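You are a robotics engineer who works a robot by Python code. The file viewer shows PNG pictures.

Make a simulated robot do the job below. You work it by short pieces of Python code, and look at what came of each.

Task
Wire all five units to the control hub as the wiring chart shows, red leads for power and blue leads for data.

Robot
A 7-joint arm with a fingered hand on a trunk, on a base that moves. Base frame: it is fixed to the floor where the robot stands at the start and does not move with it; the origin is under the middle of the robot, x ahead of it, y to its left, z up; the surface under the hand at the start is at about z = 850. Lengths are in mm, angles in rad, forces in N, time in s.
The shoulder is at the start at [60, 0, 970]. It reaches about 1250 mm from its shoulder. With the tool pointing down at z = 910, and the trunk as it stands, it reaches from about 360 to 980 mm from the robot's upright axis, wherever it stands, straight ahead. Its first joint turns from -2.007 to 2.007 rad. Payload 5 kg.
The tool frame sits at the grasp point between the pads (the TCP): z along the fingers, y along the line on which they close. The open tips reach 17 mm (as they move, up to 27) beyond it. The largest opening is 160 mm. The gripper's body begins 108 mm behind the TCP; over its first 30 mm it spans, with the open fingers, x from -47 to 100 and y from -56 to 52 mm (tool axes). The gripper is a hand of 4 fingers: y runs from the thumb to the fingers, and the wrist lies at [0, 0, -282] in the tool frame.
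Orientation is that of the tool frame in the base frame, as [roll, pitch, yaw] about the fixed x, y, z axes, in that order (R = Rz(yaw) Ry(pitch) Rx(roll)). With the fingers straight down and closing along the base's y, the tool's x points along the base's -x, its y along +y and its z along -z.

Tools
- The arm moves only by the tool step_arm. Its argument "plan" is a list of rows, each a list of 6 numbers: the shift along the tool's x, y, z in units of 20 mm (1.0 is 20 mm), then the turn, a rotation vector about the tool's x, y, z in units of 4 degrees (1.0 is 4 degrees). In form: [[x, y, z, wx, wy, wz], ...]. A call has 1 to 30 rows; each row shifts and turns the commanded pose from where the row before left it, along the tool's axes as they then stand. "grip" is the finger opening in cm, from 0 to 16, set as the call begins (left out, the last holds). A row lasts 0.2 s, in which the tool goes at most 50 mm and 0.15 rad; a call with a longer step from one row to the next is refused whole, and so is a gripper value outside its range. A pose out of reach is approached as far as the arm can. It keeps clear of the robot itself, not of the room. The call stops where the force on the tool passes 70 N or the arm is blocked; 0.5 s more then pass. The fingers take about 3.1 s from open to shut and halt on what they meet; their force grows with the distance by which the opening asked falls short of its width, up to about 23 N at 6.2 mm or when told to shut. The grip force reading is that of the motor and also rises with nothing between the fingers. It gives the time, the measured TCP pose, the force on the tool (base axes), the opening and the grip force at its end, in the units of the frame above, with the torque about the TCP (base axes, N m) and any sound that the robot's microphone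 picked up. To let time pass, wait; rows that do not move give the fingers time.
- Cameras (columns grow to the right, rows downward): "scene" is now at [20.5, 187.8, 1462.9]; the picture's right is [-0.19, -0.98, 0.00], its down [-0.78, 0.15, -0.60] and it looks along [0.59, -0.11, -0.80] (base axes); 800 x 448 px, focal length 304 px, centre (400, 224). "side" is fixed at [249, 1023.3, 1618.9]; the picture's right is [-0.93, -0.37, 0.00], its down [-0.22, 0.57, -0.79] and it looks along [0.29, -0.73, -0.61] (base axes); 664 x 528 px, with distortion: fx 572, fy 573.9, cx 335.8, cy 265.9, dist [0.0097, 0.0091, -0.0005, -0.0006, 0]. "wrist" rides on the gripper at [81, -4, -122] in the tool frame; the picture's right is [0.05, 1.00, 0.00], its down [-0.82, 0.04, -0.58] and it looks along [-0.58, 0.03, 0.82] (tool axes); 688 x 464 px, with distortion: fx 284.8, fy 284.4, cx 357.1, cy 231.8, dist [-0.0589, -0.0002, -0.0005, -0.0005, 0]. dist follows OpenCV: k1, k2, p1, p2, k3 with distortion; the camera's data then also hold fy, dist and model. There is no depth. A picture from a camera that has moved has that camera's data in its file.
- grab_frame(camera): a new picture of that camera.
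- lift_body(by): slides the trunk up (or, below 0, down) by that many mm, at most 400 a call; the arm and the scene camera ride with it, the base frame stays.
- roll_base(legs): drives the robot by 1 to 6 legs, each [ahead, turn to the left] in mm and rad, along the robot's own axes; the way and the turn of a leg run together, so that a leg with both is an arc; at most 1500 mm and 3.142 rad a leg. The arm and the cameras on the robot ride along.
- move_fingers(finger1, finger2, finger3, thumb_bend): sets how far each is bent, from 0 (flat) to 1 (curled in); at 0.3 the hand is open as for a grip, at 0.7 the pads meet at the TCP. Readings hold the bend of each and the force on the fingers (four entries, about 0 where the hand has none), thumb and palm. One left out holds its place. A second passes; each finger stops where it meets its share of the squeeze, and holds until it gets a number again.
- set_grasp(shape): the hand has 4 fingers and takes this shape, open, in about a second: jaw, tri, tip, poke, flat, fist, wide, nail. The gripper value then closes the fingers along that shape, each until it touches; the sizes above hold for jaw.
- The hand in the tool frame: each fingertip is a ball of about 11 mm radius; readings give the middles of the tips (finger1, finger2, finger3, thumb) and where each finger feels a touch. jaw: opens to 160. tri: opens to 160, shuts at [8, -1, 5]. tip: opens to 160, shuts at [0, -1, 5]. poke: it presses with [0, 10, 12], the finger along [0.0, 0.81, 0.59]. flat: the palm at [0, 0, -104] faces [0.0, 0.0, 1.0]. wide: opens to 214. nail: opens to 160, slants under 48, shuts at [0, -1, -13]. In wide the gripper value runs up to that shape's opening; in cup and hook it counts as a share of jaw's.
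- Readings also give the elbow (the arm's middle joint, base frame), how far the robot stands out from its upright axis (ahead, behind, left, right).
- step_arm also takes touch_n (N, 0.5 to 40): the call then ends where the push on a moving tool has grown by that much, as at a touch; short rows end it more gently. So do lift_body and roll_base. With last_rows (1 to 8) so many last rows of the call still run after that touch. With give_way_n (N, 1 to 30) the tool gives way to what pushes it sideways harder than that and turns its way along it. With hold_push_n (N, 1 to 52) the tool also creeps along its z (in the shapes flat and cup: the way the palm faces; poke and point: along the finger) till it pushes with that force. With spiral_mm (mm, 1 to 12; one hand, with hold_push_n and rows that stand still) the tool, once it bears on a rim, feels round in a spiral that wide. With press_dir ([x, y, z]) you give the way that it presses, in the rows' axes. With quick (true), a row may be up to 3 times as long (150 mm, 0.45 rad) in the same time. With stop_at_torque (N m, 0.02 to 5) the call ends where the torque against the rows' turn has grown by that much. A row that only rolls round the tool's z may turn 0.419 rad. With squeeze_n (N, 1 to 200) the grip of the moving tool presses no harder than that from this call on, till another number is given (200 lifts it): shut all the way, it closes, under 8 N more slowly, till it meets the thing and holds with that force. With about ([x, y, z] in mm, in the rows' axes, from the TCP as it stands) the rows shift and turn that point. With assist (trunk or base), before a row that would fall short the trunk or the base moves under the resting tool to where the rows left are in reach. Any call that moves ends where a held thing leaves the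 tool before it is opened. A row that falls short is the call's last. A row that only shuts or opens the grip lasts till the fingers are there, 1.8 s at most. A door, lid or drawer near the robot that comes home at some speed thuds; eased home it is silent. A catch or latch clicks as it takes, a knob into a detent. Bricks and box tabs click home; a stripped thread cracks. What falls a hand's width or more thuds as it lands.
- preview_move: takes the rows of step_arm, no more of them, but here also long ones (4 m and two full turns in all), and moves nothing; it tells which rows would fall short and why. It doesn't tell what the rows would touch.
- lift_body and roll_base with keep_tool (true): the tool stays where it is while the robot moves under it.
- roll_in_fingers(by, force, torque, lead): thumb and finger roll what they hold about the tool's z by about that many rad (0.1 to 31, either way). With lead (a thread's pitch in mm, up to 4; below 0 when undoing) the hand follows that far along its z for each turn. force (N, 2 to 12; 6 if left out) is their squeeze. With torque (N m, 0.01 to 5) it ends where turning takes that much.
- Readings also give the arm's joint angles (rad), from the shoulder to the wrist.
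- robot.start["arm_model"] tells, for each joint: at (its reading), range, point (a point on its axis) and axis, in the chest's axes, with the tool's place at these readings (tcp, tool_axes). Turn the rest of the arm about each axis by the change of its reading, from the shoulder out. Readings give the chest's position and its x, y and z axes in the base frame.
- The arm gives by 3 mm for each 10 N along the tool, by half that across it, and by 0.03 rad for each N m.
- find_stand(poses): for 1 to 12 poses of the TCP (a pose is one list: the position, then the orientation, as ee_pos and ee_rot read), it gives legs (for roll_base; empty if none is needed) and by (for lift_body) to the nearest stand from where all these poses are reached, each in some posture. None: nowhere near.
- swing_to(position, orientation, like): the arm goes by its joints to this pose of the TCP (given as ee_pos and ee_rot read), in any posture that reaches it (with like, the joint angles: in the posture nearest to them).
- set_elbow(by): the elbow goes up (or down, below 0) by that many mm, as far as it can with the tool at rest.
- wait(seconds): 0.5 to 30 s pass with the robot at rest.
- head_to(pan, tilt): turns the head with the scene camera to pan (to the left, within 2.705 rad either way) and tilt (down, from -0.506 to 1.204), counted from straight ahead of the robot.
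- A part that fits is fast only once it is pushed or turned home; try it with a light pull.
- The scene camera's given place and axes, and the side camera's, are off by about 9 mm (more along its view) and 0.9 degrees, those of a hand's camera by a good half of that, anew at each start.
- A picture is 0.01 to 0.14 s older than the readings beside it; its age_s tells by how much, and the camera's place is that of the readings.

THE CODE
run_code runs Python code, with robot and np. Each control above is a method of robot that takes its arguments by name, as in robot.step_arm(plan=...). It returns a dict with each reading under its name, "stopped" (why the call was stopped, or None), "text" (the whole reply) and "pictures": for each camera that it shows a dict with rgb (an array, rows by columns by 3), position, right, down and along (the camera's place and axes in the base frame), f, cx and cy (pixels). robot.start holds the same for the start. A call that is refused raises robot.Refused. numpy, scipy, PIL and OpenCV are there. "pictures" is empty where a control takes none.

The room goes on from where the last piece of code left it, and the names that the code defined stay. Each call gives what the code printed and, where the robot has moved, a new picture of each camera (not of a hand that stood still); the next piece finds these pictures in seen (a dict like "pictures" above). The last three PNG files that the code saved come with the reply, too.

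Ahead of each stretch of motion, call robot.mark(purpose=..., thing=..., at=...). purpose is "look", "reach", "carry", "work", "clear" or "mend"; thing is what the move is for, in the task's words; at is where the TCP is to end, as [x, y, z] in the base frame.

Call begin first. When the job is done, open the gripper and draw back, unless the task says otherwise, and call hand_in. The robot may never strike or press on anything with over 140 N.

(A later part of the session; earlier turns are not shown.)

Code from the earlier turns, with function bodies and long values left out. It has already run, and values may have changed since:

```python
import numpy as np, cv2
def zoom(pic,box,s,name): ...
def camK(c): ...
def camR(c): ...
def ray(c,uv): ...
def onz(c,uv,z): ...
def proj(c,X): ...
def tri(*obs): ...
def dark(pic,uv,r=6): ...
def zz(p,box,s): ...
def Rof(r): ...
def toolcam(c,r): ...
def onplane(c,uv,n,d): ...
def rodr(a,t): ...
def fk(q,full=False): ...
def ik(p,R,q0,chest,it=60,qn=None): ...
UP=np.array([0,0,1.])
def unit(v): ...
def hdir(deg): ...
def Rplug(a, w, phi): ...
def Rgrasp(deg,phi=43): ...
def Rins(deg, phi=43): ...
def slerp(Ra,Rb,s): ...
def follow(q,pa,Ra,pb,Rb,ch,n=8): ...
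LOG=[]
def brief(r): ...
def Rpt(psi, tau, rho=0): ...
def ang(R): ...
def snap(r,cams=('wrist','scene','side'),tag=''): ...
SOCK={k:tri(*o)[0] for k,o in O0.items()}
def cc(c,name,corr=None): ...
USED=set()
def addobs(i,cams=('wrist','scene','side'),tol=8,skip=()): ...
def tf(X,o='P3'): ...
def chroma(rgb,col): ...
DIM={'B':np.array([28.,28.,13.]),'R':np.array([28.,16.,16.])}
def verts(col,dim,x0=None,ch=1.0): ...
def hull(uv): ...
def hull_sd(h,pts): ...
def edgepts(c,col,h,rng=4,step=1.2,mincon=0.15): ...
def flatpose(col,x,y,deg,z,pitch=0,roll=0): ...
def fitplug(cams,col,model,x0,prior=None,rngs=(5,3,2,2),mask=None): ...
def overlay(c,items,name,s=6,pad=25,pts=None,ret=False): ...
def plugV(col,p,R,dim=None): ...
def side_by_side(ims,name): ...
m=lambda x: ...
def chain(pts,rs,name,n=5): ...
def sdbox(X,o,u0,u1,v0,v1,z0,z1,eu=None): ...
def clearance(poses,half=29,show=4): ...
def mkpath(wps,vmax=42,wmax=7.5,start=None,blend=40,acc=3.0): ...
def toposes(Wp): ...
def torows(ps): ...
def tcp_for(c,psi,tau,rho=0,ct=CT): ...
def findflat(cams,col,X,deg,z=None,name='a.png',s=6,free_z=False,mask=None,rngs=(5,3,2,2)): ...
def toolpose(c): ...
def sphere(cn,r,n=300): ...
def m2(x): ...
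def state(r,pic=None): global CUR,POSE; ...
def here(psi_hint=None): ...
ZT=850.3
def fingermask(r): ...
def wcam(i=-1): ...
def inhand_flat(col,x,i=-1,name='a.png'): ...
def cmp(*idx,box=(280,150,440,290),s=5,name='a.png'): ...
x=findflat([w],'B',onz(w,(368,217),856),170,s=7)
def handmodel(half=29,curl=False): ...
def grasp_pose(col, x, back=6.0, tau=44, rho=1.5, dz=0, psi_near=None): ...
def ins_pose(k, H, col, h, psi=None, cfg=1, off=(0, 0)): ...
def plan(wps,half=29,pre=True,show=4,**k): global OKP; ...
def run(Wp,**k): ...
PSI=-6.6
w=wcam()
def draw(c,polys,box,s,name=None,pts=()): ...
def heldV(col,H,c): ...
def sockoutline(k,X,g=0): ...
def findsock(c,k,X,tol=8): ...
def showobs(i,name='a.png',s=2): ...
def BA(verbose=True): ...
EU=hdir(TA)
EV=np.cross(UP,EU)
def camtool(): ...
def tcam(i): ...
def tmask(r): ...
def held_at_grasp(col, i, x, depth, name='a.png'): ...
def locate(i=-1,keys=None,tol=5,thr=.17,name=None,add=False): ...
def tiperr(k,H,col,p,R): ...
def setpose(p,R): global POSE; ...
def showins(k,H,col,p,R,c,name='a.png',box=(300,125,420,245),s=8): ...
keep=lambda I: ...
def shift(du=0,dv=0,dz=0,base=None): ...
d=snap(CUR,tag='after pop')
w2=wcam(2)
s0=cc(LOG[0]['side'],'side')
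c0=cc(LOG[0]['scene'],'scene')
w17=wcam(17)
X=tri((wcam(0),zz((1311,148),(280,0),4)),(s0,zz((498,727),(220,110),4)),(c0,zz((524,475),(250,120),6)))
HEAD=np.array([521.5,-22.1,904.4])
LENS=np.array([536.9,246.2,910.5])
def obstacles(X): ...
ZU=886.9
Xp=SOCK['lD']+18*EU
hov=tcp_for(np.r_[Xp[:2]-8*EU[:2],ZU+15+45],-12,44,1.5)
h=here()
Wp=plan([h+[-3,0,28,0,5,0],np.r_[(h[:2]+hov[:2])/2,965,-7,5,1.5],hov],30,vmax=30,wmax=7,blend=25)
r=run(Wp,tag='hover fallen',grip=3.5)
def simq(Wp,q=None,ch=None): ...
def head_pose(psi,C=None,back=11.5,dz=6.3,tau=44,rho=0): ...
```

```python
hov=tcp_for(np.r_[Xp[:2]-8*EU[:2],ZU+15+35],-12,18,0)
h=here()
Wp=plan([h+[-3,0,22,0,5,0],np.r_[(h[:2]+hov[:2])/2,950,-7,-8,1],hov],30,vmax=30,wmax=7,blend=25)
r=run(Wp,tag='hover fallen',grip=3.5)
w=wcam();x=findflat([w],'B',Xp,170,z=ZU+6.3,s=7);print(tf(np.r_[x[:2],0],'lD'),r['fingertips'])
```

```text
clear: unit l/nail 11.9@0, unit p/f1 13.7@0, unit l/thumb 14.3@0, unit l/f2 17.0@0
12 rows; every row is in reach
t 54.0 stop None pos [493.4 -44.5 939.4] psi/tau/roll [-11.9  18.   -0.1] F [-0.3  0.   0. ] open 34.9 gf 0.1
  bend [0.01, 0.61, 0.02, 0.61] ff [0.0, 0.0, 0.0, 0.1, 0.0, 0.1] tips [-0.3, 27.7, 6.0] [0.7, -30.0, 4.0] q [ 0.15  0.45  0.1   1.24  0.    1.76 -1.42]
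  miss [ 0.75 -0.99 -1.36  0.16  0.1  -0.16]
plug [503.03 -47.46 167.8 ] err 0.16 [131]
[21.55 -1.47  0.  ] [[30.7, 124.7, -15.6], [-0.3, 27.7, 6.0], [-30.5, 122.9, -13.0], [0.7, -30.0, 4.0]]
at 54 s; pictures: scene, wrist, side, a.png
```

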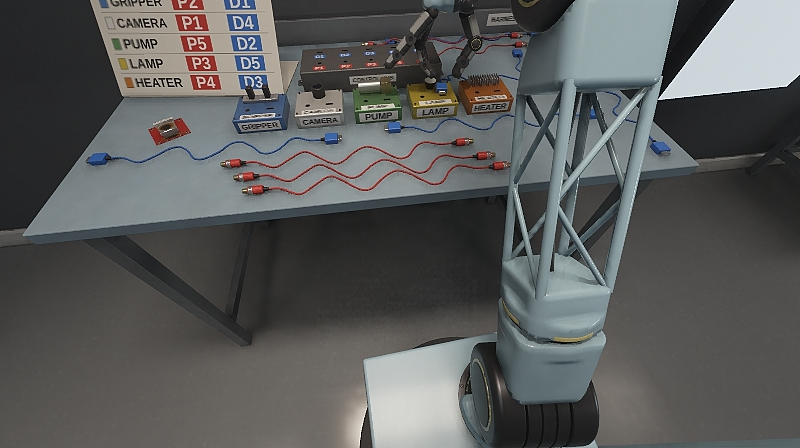

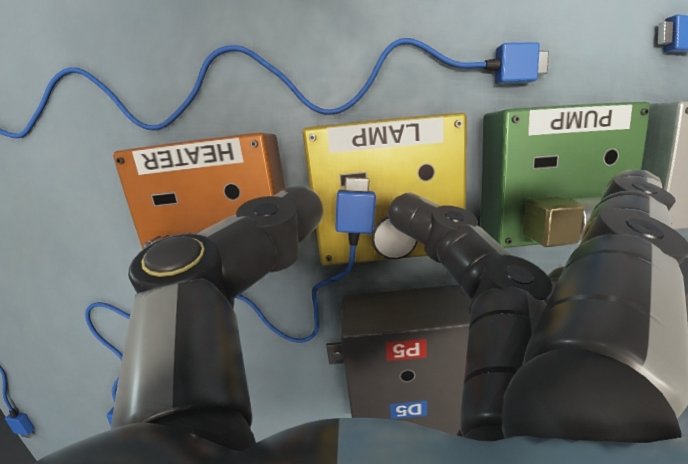

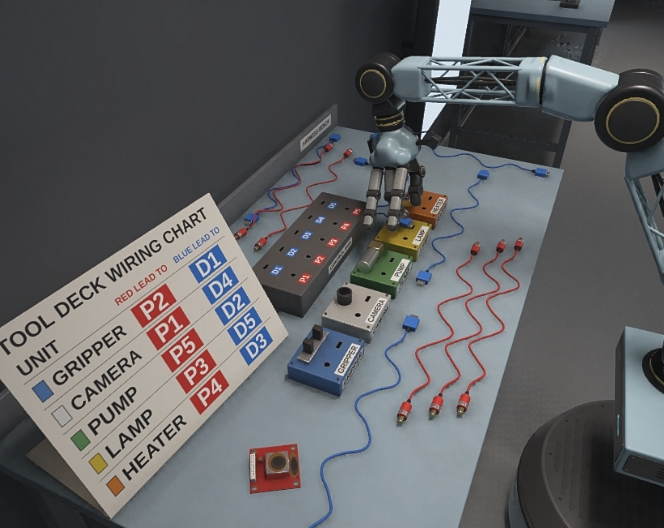

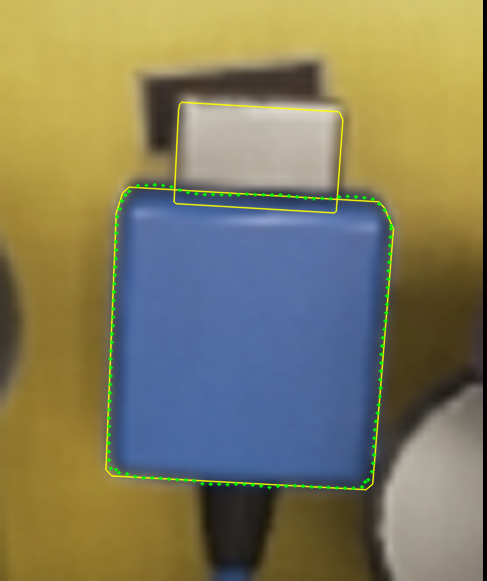

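```python
NAIL=np.array([-8,-32.5,18.2])
c0=np.r_[x[:2],ZU+12.6]-4*hdir(x[2])
G=tcp_for(c0,-12,12,0,ct=NAIL)
dr=np.r_[-19*EU-4*EV,0,0,0]
clearance(toposes([G,G+dr]),29,5)
robot.mark(purpose='mend',thing='blue lead',at=(G+dr)[:3].round().tolist())
Wp=plan([G+[0,0,14,0,0,0],G+[0,0,3,0,0,0]],vmax=14,wmax=3,blend=8)
r=run(Wp,pics=False)
Wp=np.array([G+[0,0,3-k,0,0,0] for k in range(8)])
r=run(Wp,pics=False,touch_n=2.5);print(r.get('touch'))
if r['stopped']:
    r=run(mkpath([here()+dr+[0,0,-.3,0,0,0]],vmax=5),tag='slid');print(r.get('touch'))
```

```text
clear: feat p/f3 2.4@1, head/thumb 5.0@0, head/f2 10.6@0, unit l/nail 12.6@0, feat p/f1 14.7@0
clear: head/thumb 6.9@6, head/f2 12.0@6, head/nail 15.5@6, unit l/nail 15.6@6
6 rows; every row is in reach
t 55.5 stop None pos [510.  -13.5 921.2] psi/tau/roll [-12.   12.    0.4] F [ 0.2 -0.2 -0.3] open 34.9 gf 0.2
  bend [0.01, 0.61, 0.02, 0.61] ff [0.0, 0.0, 0.0, 0.0, 0.0, 0.1] tips [-0.3, 27.7, 6.0] [0.7, -30.0, 4.0] q [ 0.11  0.42  0.11  1.31  0.    1.62 -1.37]
  miss [ 1.73  2.01 -1.28 -0.01 -0.14  0.2 ]
t 57.3 stop stopped in row 7: the force on the tool changed by as much as was asked; the commanded pose now lies on the row's line, as far along as the tool got pos [509.3 -13.1 919.6] psi/tau/roll [-12.   11.9   0.4] F [0.1 0.3 2.6] open 33.7 gf 0.1
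  bend [0.01, 0.61, 0.02, 0.62] ff [0.0, 0.1, 0.0, 0.0, 1.9, 0.1] tips [-0.3, 27.7, 6.0] [0.7, -30.0, 4.0] q [ 0.11  0.42  0.11  1.32  0.    1.61 -1.37]
  miss [-0.49  0.97  4.62 -0.08 -0.15  0.17]
[None, None, None, [-7.5, -33.5, 19.7]]
t 59.3 stop None pos [490.6 -17.2 919.3] psi/tau/roll [-12.1  11.9   0. ] F [ 1.4 -0.7  4.9] open 33.6 gf 0.1
  bend [0.01, 0.61, 0.02, 0.62] ff [0.0, 0.0, 0.0, 0.0, 4.8, 0.0] tips [-0.3, 27.7, 6.0] [0.7, -30.0, 4.0] q [ 0.12  0.38  0.11  1.38  0.    1.59 -1.38]
  miss [ 0.6   0.46 -0.37  0.14  0.06 -0.17]
[None, None, None, [-8.1, -34.6, 19.2]]
at 59 s; pictures: scene, wrist, side
```

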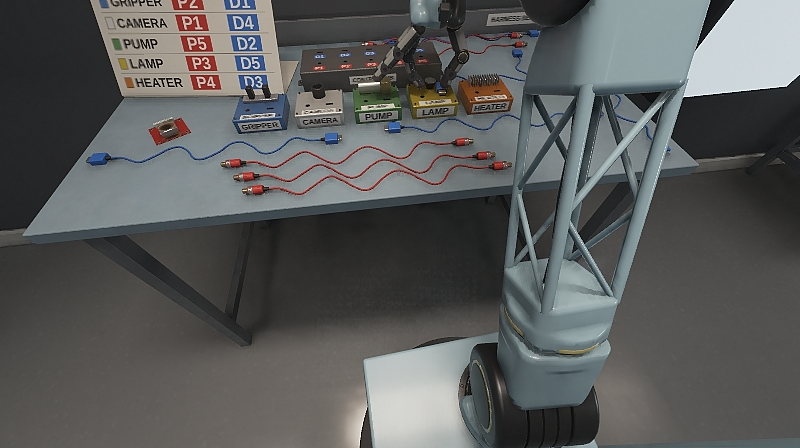

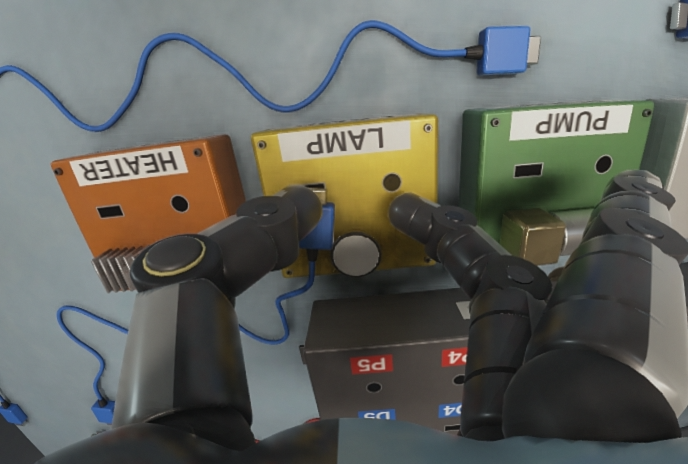

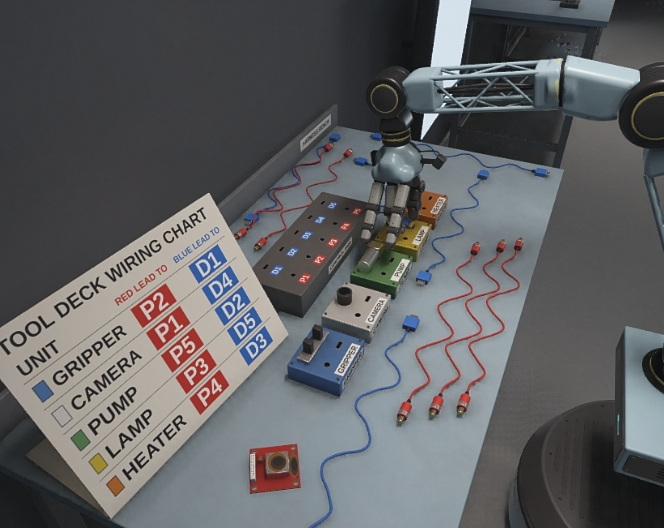

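```python
p,R,c=locate(-1,['lP','hP','hD','pD','pP','P5'],add=True);setpose(p,R)
print('nail z',(p+R@np.array([-7.8,-34,19.4]))[2])
NF=np.array([8,-33.5,19.2]);ztop=(p+R@np.array([-7.8,-34,19.4]))[2]
a=hdir(x[2]);c0=np.r_[x[:2],ztop-3.6]-(13.2+3)*a-1.2*EV
G=tcp_for(c0,-12,-8,0,ct=NF);dr=np.r_[23*hdir(x[2]+12),0,0,0]
clearance(toposes([G,G+dr]),29,5)
robot.mark(purpose='mend',thing='blue lead',at=(G+dr)[:3].round().tolist())
Wp=plan([here()+[0,0,9,0,0,0],G+[0,0,12,0,0,0],G+[0,0,3,0,0,0]],vmax=12,wmax=5,blend=6)
r=run(Wp,pics=False)
Wp=np.vstack([[G+[0,0,3,0,0,0],G+[0,0,1.5,0,0,0]],mkpath([G+dr],start=G,vmax=5)])
r=run(Wp,tag='hooked',touch_n=4);print(r.get('touch'))
```

```text
locate [-0.26  0.38 -1.13 -0.57 -1.16  0.56] {'lP': (np.float64(0.05), [-0.0, 0.0]), 'hP': (np.float64(0.03), [0.0, 0.1]), 'hD': (np.float64(0.06), [-0.0, -0.1]), 'pD': (np.float64(0.1), [0.1, 0.0]), 'pP': (np.float64(0.04), [-0.0, -0.0]), 'P5': (np.float64(0.08), [-0.0, 0.0])}
nail z 899.5648289591088
clear: feat p/f1 0.9@0, head/thumb 2.1@0, head/f2 4.9@1, unit l/nail 10.0@0, unit l/thumb 12.2@0
clear: feat p/f3 3.5@0, feat p/f1 3.9@8, head/thumb 3.9@8, head/f2 9.1@8
8 rows; every row is in reach
t 61.4 stop None pos [529.1 -20.3 916.4] psi/tau/roll [-12.   -7.7   0.3] F [ 0.   0.2 -0.1] open 33.6 gf 0.0
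  bend [0.01, 0.61, 0.02, 0.62] ff [0.0, 0.0, 0.0, 0.1, 0.0, 0.0] tips [-0.3, 27.7, 6.0] [0.7, -30.0, 4.0] q [ 0.1   0.27  0.11  1.54 -0.05  1.21 -1.35]
  miss [ 1.12 -0.29 -1.21 -0.21  0.24  0.24]
t 63.9 stop None pos [507.3 -18.7 915.7] psi/tau/roll [-12.   -7.7   0.3] F [-0.1  0.1 -0.4] open 35.9 gf 0.1
  bend [0.01, 0.61, 0.02, 0.61] ff [0.2, 0.0, 0.0, 0.1, 0.2, 0.0] tips [-0.3, 27.7, 6.0] [0.7, -30.0, 4.0] q [ 0.11  0.22  0.11  1.61 -0.05  1.18 -1.35]
  miss [ 0.47  1.21 -2.11 -0.13  0.18  0.29]
None
at 64 s; pictures: scene, wrist, side
```

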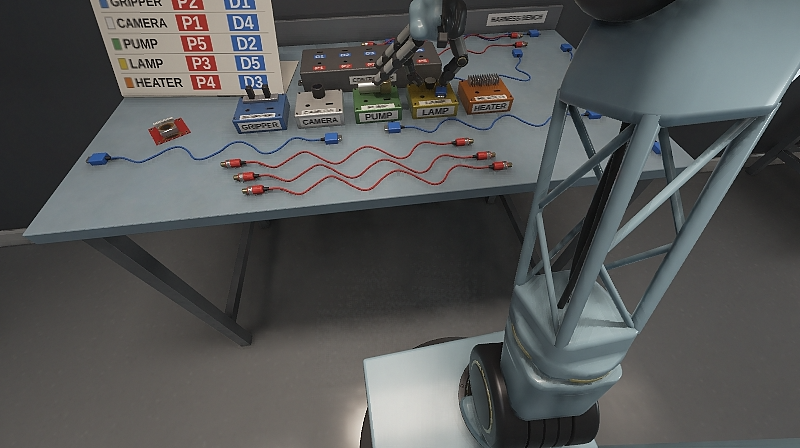

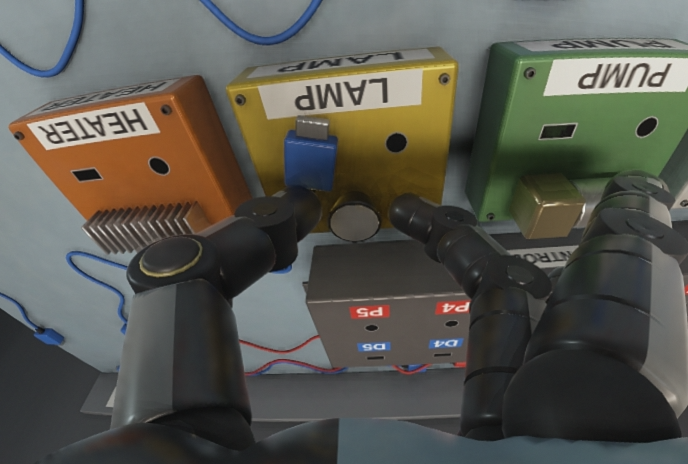

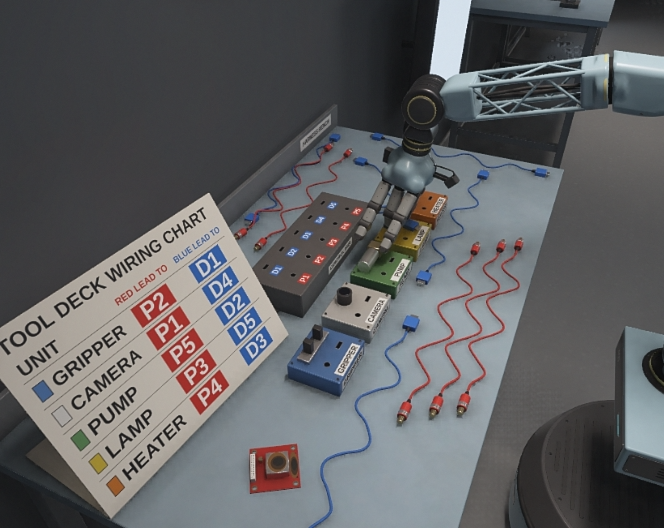

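```python
p,R,c=locate(-1,['lP','hP','hD','pD','pP','P5','P4'],add=True);setpose(p,R)
x=findflat([c],'B',onz(c,(310,161),ZU+6.3),172,z=ZU+6.3,s=7);print(tf(np.r_[x[:2],0],'lD'))
G=grasp_pose('B',x,back=3,tau=22,rho=-.5,dz=ZU-ZT);clearance(toposes([G]),29,5)
robot.mark(purpose='reach',thing='blue lead',at=G[:3].round().tolist())
h=here()
Wp=plan([h+[2,0,14,0,2,0],G+[0,0,24,0,0,0],G+[0,0,3,0,0,0]],vmax=15,wmax=6,blend=8)
r=run(Wp,tag='near')
p,R,c=locate(-1,['lP','hP','hD','pD','pP','P5','P4'],add=True);setpose(p,R)
x=findflat([c],'B',x,x[2],z=ZU+6.3,s=7);G=grasp_pose('B',x,back=3,tau=22,rho=-.5,dz=ZU-ZT);print(G-here())
```

```text
locate [-0.15  0.39 -1.18 -0.35 -0.45 -1.13] {'lP': (np.float64(0.03), [-0.0, -0.2]), 'hP': (np.float64(0.03), [0.1, 0.1]), 'hD': (np.float64(0.06), [-0.1, -0.1]), 'pD': (np.float64(0.13), [-0.1, 0.3]), 'pP': (np.float64(0.05), [0.0, 0.0]), 'P5': (np.float64(0.06), [0.1, 0.0]), 'P4': (np.float64(0.07), [0.0, -0.0])}
plug [485.07 -40.31 162.04] err 0.24 [139]
[3.21 4.63 0.  ]
clear: head/f2 -2.4@0, unit l/nail -0.0@0, unit l/f2 2.7@0, unit l/thumb 3.1@0, feat p/f1 5.1@0
clear: head/f2 -1.6@10, unit l/nail 3.0@10, unit l/f2 5.7@10, feat p/f1 5.9@0
10 rows; every row is in reach
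t 66.4 stop None pos [487.8 -40.4 908.5] psi/tau/roll [-19.7  21.8  -0.4] F [-0.2  0.1  0.8] open 35.9 gf 0.0
  bend [0.01, 0.61, 0.02, 0.61] ff [0.0, 0.3, 0.1, 0.1, 0.0, 0.1] tips [-0.3, 27.7, 6.0] [0.7, -30.0, 4.0] q [ 0.16  0.48  0.09  1.28  0.05  1.75 -1.3 ]
  miss [-0.75  0.63 -1.22  0.31 -0.21  0.01]
locate [-0.5  -0.42 -0.6  -0.24 -1.    1.51] {'lP': (np.float64(0.04), [0.1, -0.0]), 'pD': (np.float64(0.07), [-0.0, 0.1]), 'pP': (np.float64(0.04), [-0.0, -0.0]), 'P5': (np.float64(0.07), [-0.1, 0.0])}
plug [485.22 -39.45 165.27] err 0.25 [157]
[ 1.6   0.98 -2.26  3.02  0.22  0.03]
at 66 s; pictures: scene, wrist, side, a.png
```

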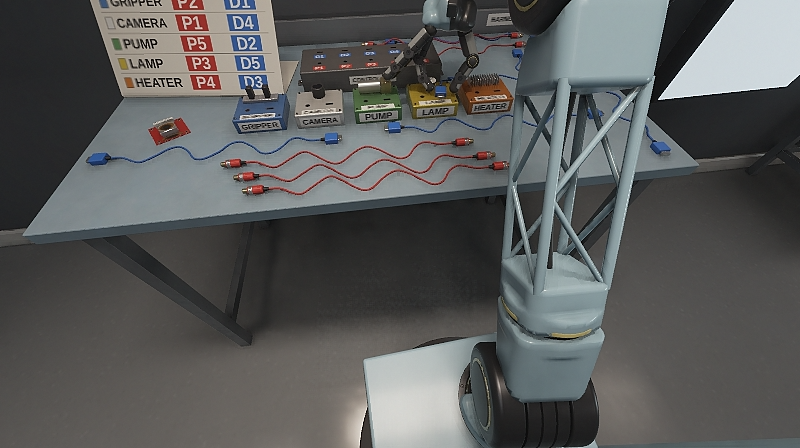

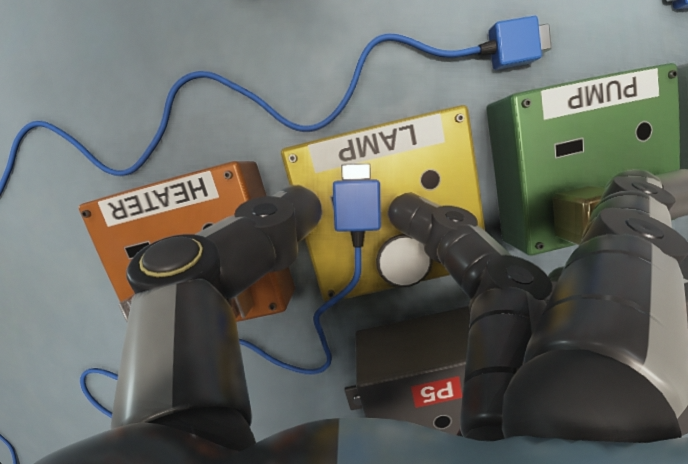

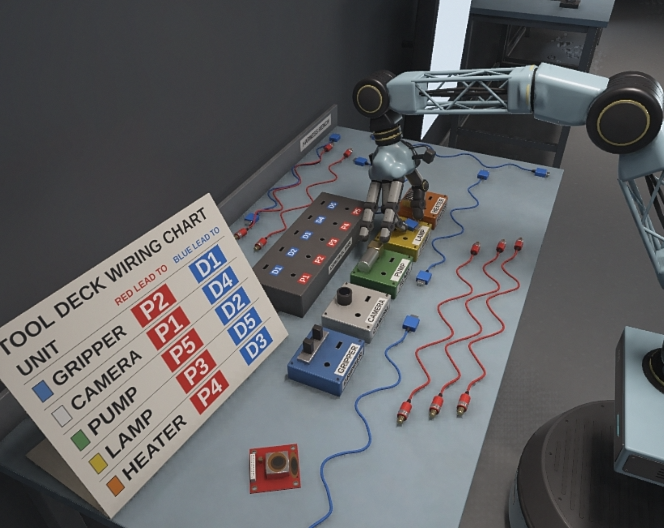

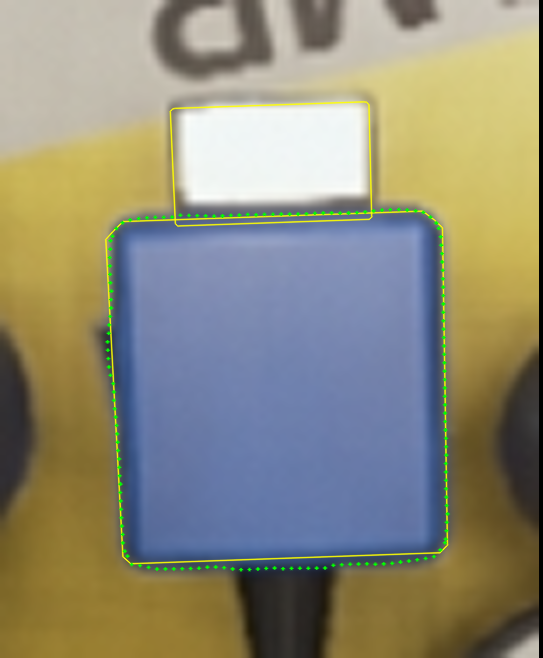

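```python
G=grasp_pose('B',x,back=-1,tau=22,rho=-.5,dz=ZU-ZT);G[3]-=1;clearance(toposes([G]),29,4)
h=here();Wp=np.array([h,G+[0,0,2,0,0,0]]+[G+[0,0,1-k,0,0,0] for k in range(5)]);OKP=True
r=run(Wp,pics=False,touch_n=2.5);print(r.get('touch'))
r=state(robot.step_arm(plan=[[0]*6],grip=1.8,squeeze_n=10));brief(r);print(r.get('touch'))
d=snap(r,cams=('wrist',),tag='pinched');ig=len(LOG)-1
if r['finger forces'][1]>3 and r['finger forces'][4]>3:
    robot.mark(purpose='mend',thing='blue lead onto the lamp head',at=[521,-15,915])
    r=run(mkpath([here()+[-3,0,30,0,0,0]],vmax=10),tag='lifted');print(r.get('touch'))
cmp(-2,-1)
```

```text
clear: unit l/nail -0.0@0, unit l/f2 2.7@0, head/f2 3.0@0, unit l/thumb 3.1@0
t 68.1 stop stopped in row 6: the force on the tool changed by as much as was asked; the commanded pose now lies on the row's line, as far along as the tool got pos [486.9 -39.  906.4] psi/tau/roll [-18.   22.1  -0.6] F [ 0.5 -0.2  1.9] open 34.4 gf 0.1
  bend [0.01, 0.61, 0.02, 0.62] ff [0.1, 0.1, 0.1, 0.1, 1.8, 0.0] tips [-0.3, 27.7, 6.0] [0.7, -30.0, 4.0] q [ 0.15  0.48  0.1   1.28  0.04  1.75 -1.32]
  miss [ 0.18 -1.4   3.54 -0.22  0.05 -0.09]
[None, None, None, [-8.5, -33.7, 19.4]]
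t 68.8 stop None pos [486.7 -39.3 906.5] psi/tau/roll [-18.   22.1  -0.6] F [ 0.08 -0.41  2.07] open 23.8 gf 10.3
  bend [0.01, 0.64, 0.02, 0.64] ff [0.0, 0.7, 0.0, 0.0, 2.5, 0.0] tips [-0.2, 22.4, 5.9] [-0.2, -25.3, 4.7] q [ 0.15  0.48  0.1   1.28  0.04  1.75 -1.32]
[None, [0.3, 13.3, 6.2], None, [-5.8, -24.6, 16.2]]
at 69 s; pictures: scene, wrist, side, a.png
```

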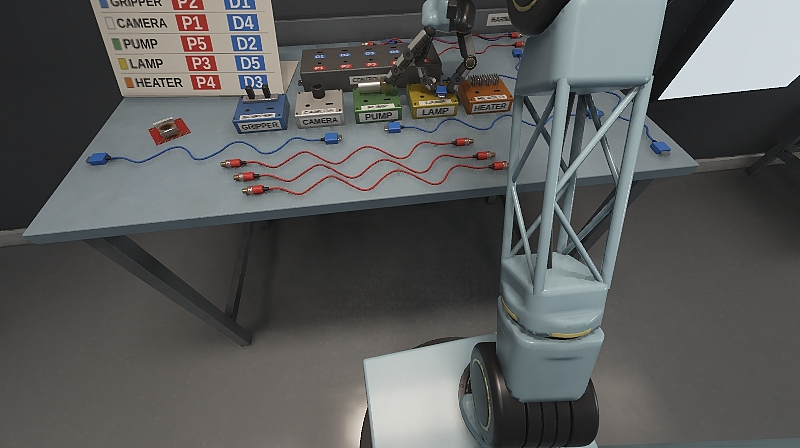

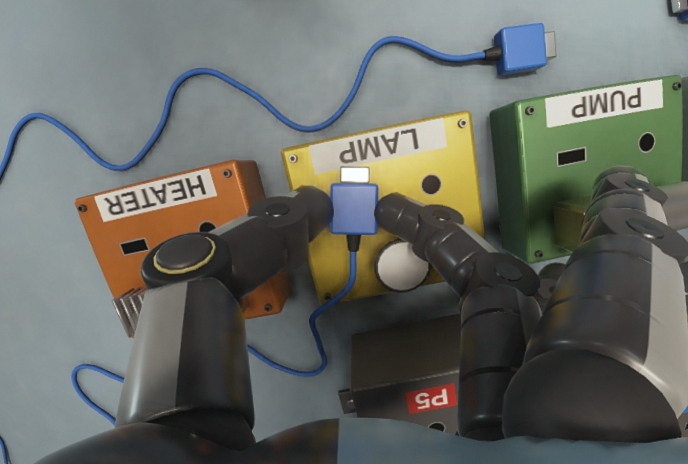

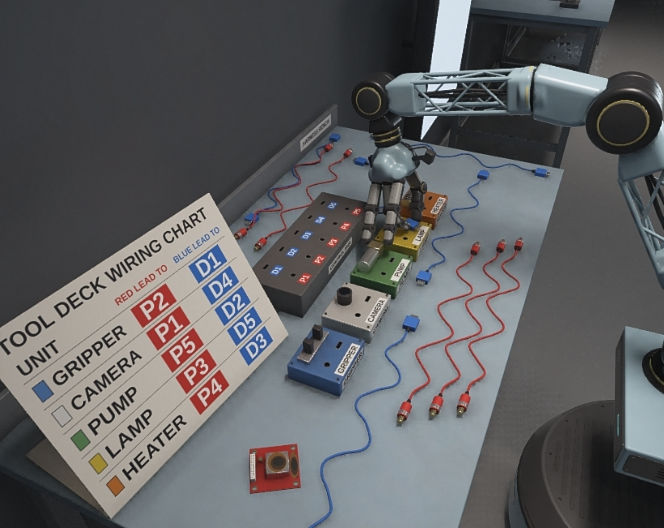

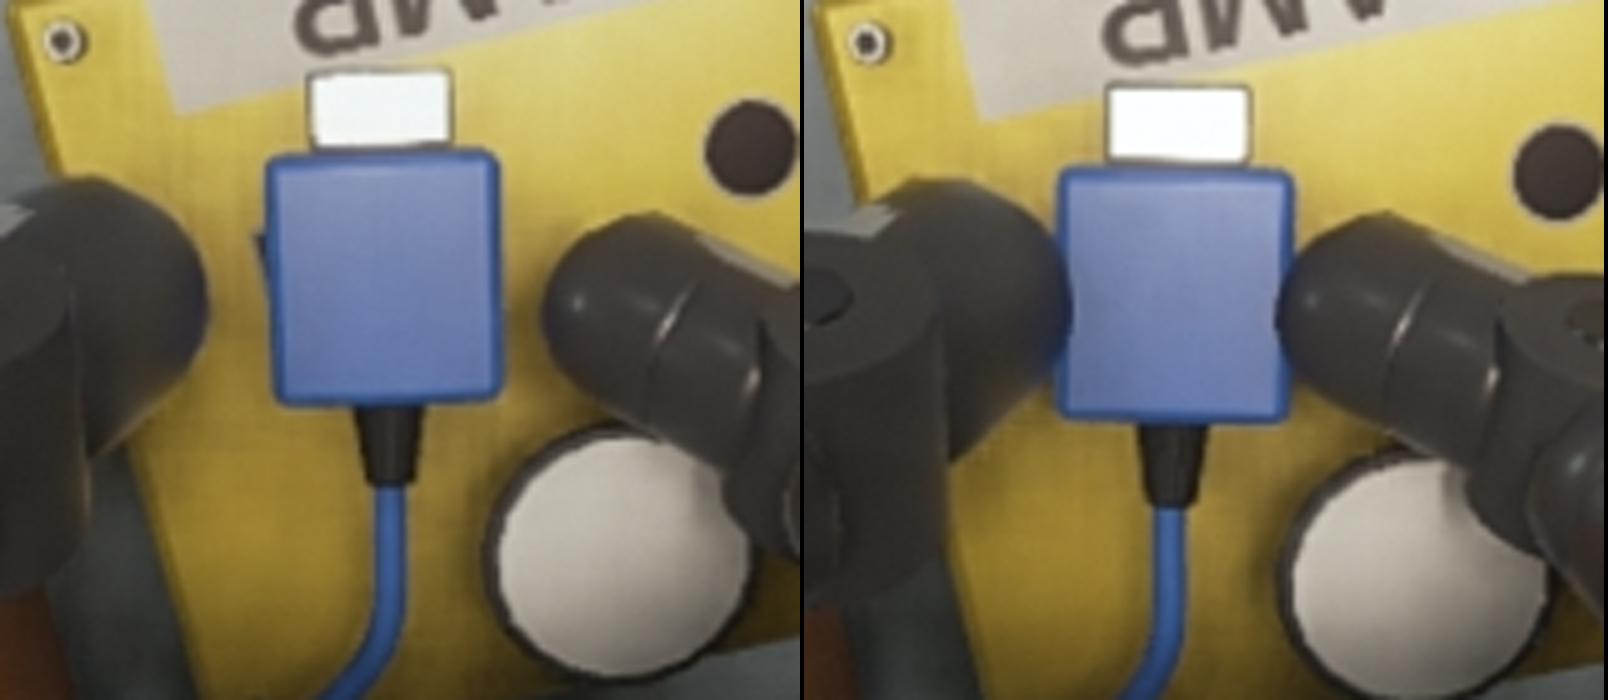

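```python
r=state(robot.step_arm(plan=[[0]*6]*3));brief(r);print(r.get('touch'))
d=snap(r,cams=('wrist',),tag='pinched');ig=len(LOG)-1
if r['finger forces'][1]>2.5:
    robot.mark(purpose='mend',thing='blue lead onto the lamp head',at=[521,-15,915])
    r=run(mkpath([here()+[-3,0,30,0,0,0]],vmax=10),tag='lifted');print(r.get('touch'))
cmp(-2,-1)
```

```text
t 70.2 stop None pos [486.8 -38.9 906.4] psi/tau/roll [-18.1  22.1  -0.5] F [-0.14  0.08  1.53] open 23.3 gf 7.1
  bend [0.2, 0.65, 0.14, 0.64] ff [0.0, 3.8, 0.7, 0.1, 4.9, 0.1] tips [-0.2, 20.5, 6.2] [-0.4, -24.0, 4.5] q [ 0.15  0.48  0.1   1.28  0.04  1.75 -1.32]
[None, [-0.3, 13.1, 6.1], [-33.3, 110.2, 6.6], [-1.9, -16.3, 9.0]]
t 71.8 stop None pos [483.5 -40.6 933.8] psi/tau/roll [-18.1  22.1  -0.5] F [ 0.3  0.1 -0.6] open 23.2 gf 4.6
  bend [0.21, 0.65, 0.21, 0.64] ff [0.0, 3.5, 0.1, 0.0, 3.4, 0.0] tips [-0.2, 20.5, 6.2] [-0.4, -24.0, 4.5] q [ 0.16  0.47  0.1   1.24  0.04  1.81 -1.32]
  miss [ 1.06  0.01 -2.15 -0.08 -0.08  0.09]
[None, [-0.2, 13.4, 6.0], None, [-0.9, -13.1, 7.6]]
at 72 s; pictures: scene, wrist, side, a.png
```

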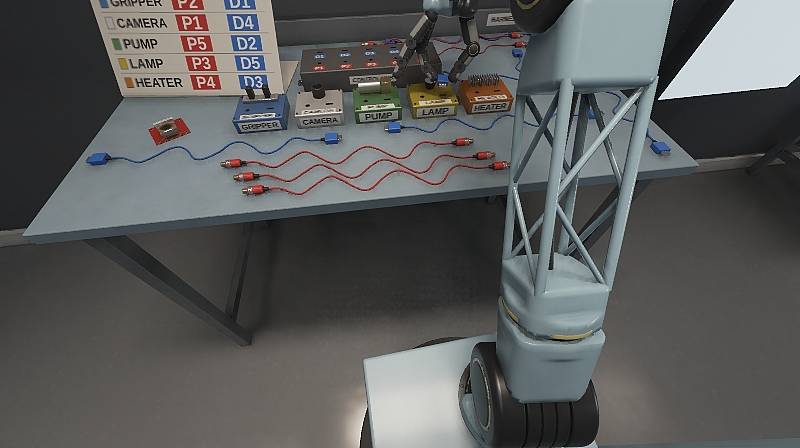

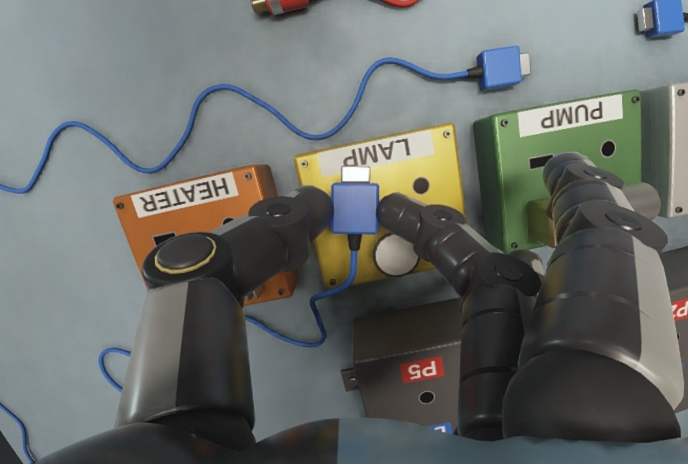

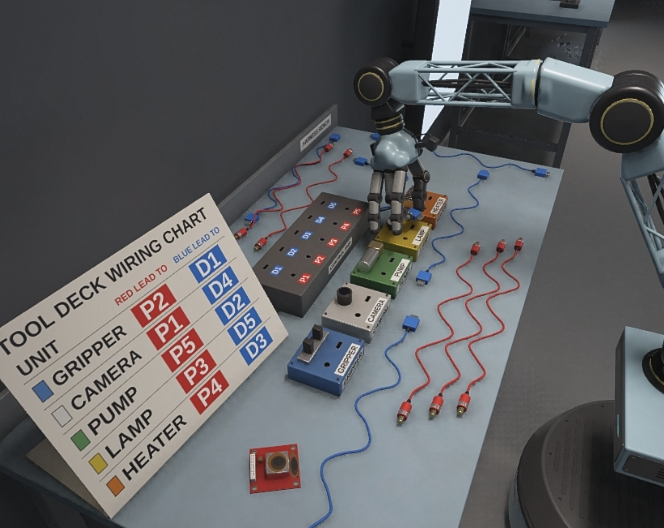

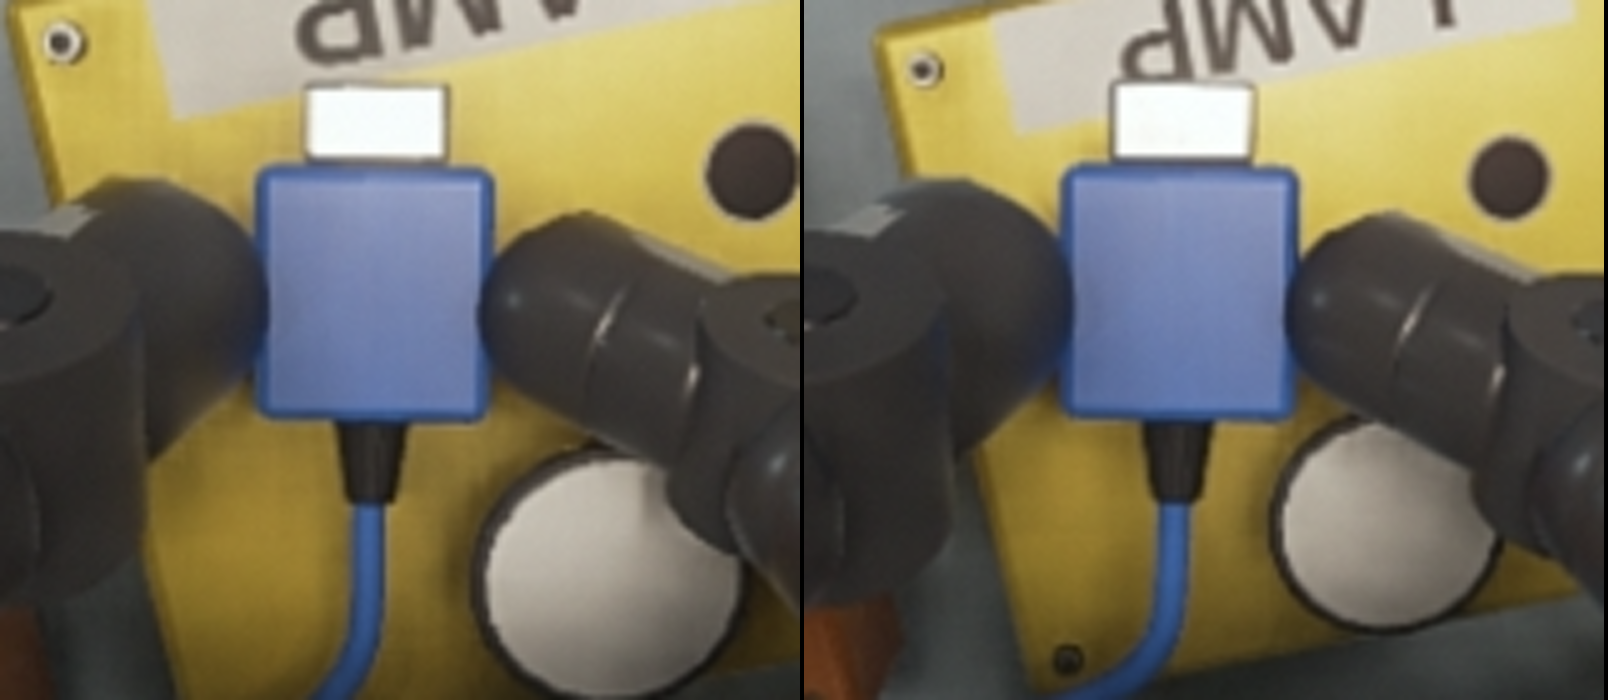

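```python
HELD=held_at_grasp('B',ig,x,20.9,name=None)
def place_pose(H,col,C,heading,back=4.5,h=0):
    a=hdir(heading);Rp=np.array([a,np.cross(UP,a),UP]).T
    R=Rp@H[1].T;p=C+(DIM[col][2]/2+h)*UP-back*a-R@H[0];an=ang(R);an[0]+=360*np.round((PSI-an[0])/360);return np.r_[p,an]
Pl=place_pose(HELD,'B',HEAD,240);print(Pl);clearance(toposes([Pl]),24,4)
Wp=plan([Pl+[-5,0,22,-10,0,0],Pl+[0,0,6,0,0,0]],24,vmax=20,wmax=7,blend=15)
r=run(Wp,tag='over head')
p,R,c=locate(-1,['lP','lD','hP','hD','pD','pP','P5','P4','D5'],add=True);setpose(p,R)
Pl=place_pose(HELD,'B',HEAD,240);print(Pl-here())
t=np.linspace(0,6.283,40)
draw(c,[(proj(c,HEAD+15*np.c_[np.cos(t),np.sin(t),0*t]),(0,255,0))]+[(hull(proj(c,V)),(255,255,0)) for V in plugV('B',p+R@HELD[0],R@HELD[1])],(280,140,440,290),6,'a.png');
```

```text
held [-4.15 -0.94 14.08] axis [ 0.93 -0.03  0.38] w [-0.04 -1.   -0.  ] err 0.54 100 pose-depth 56.7
[523.6  -16.41 925.3   58.01  22.05  -0.52]
clear: head/thumb 6.7@0, head/f2 6.8@0, head/nail 12.8@0, unit l/nail 19.1@0
clear: head/f2 12.2@14, head/thumb 12.2@14, feat p/f3 12.3@2, head/nail 14.7@14
14 rows; every row is in reach
t 75.3 stop None pos [523.2 -16.1 933.4] psi/tau/roll [57.9 22.3 -0.5] F [-0.7 -0.8  0.3] open 22.4 gf 4.6
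  bend [0.25, 0.65, 0.26, 0.64] ff [0.0, 3.8, 0.1, 0.0, 3.4, 0.0] tips [-0.2, 20.5, 6.2] [-0.4, -24.0, 4.5] q [ 0.1   0.47  0.32  1.26 -0.43  1.7  -2.37]
  miss [ 0.88  0.49  3.18 -0.1   0.3   0.02]
locate [ 0.17 -0.67  0.35  0.84  0.53  0.54] {'D5': (np.float64(0.09), [0.0, -0.0])}
[-0.31 -0.01 -8.68  0.13 -0.35 -0.05]
at 75 s; pictures: scene, wrist, side, a.png
```

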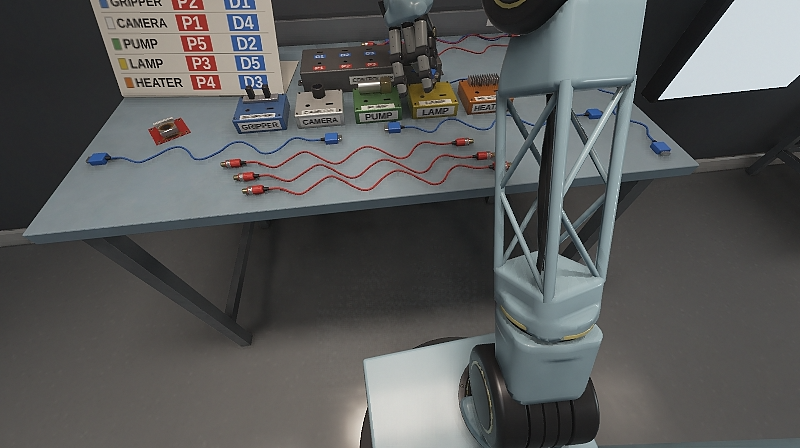

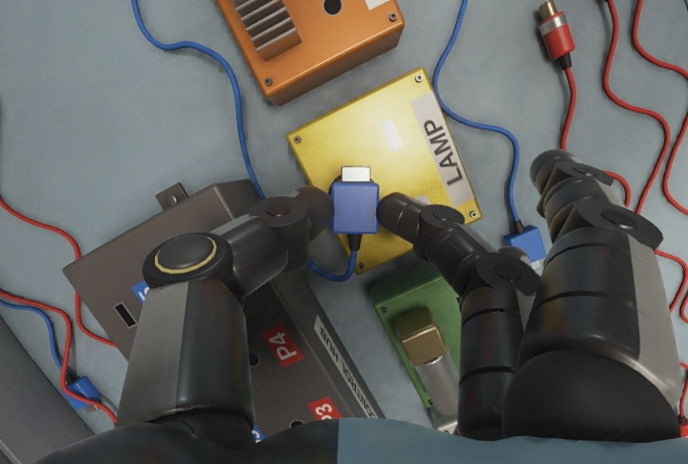

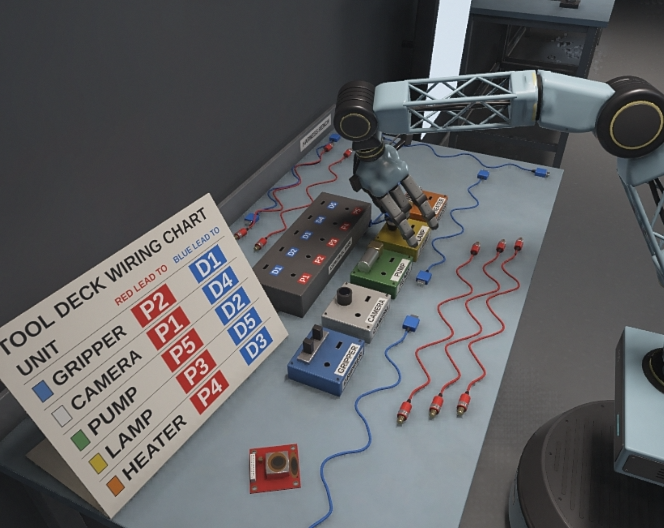

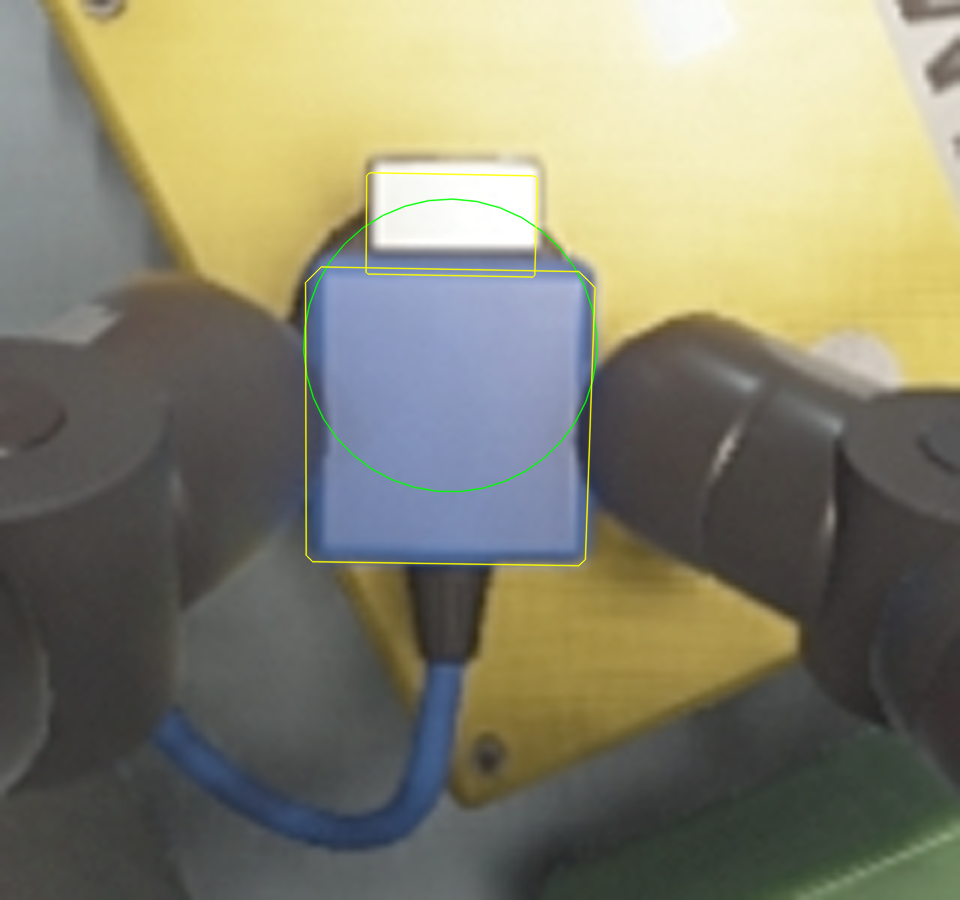

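```python
DIM['B']=np.array([27.8,25.9,12.6])
h=here();Pl=Pl+np.r_[.7*hdir(-30),0,0,0]
Wp=np.array([h,(h+Pl)/2,Pl+[0,0,2,0,0,0]]+[Pl+[0,0,1-k*.8,0,0,0] for k in range(7)]);OKP=True
r=run(Wp,tag='on head',touch_n=2);print(r.get('touch'),here()-Pl)
r=state(robot.wait(seconds=.5));brief(r);cmp(-2,-1)
```

```text
t 77.7 stop stopped in row 9: the force on the tool changed by as much as was asked; the commanded pose now lies on the row's line, as far along as the tool got pos [523.5 -16.1 923.2] psi/tau/roll [58.2 21.8 -0.4] F [-0.1  0.2  0.5] open 21.6 gf 5.5
  bend [0.24, 0.65, 0.23, 0.65] ff [0.0, 4.3, 0.1, 0.0, 4.9, 0.1] tips [-0.2, 20.5, 6.2] [0.5, -22.4, 4.0] q [ 0.1   0.47  0.33  1.29 -0.43  1.67 -2.37]
  miss [ 1.18 -0.37  2.34  0.28 -0.21  0.1 ]
[None, [-0.2, 13.3, 6.0], None, [-1.0, -12.8, 7.1]] [ 1.18 -0.37 -1.46  0.28 -0.21  0.1 ]
t 78.2 stop None pos [523.5 -16.  923.2] psi/tau/roll [58.2 21.8 -0.4] F [ 0.06 -0.43  1.13] open 22.0 gf 4.9
  bend [0.22, 0.65, 0.23, 0.65] ff [0.1, 4.2, 0.0, 0.1, 4.7, 0.0] tips [-0.2, 20.5, 6.2] [-1.1, -24.1, 3.6] q [ 0.1   0.47  0.33  1.29 -0.43  1.67 -2.37]
at 78 s; pictures: scene, wrist, side, a.png
```

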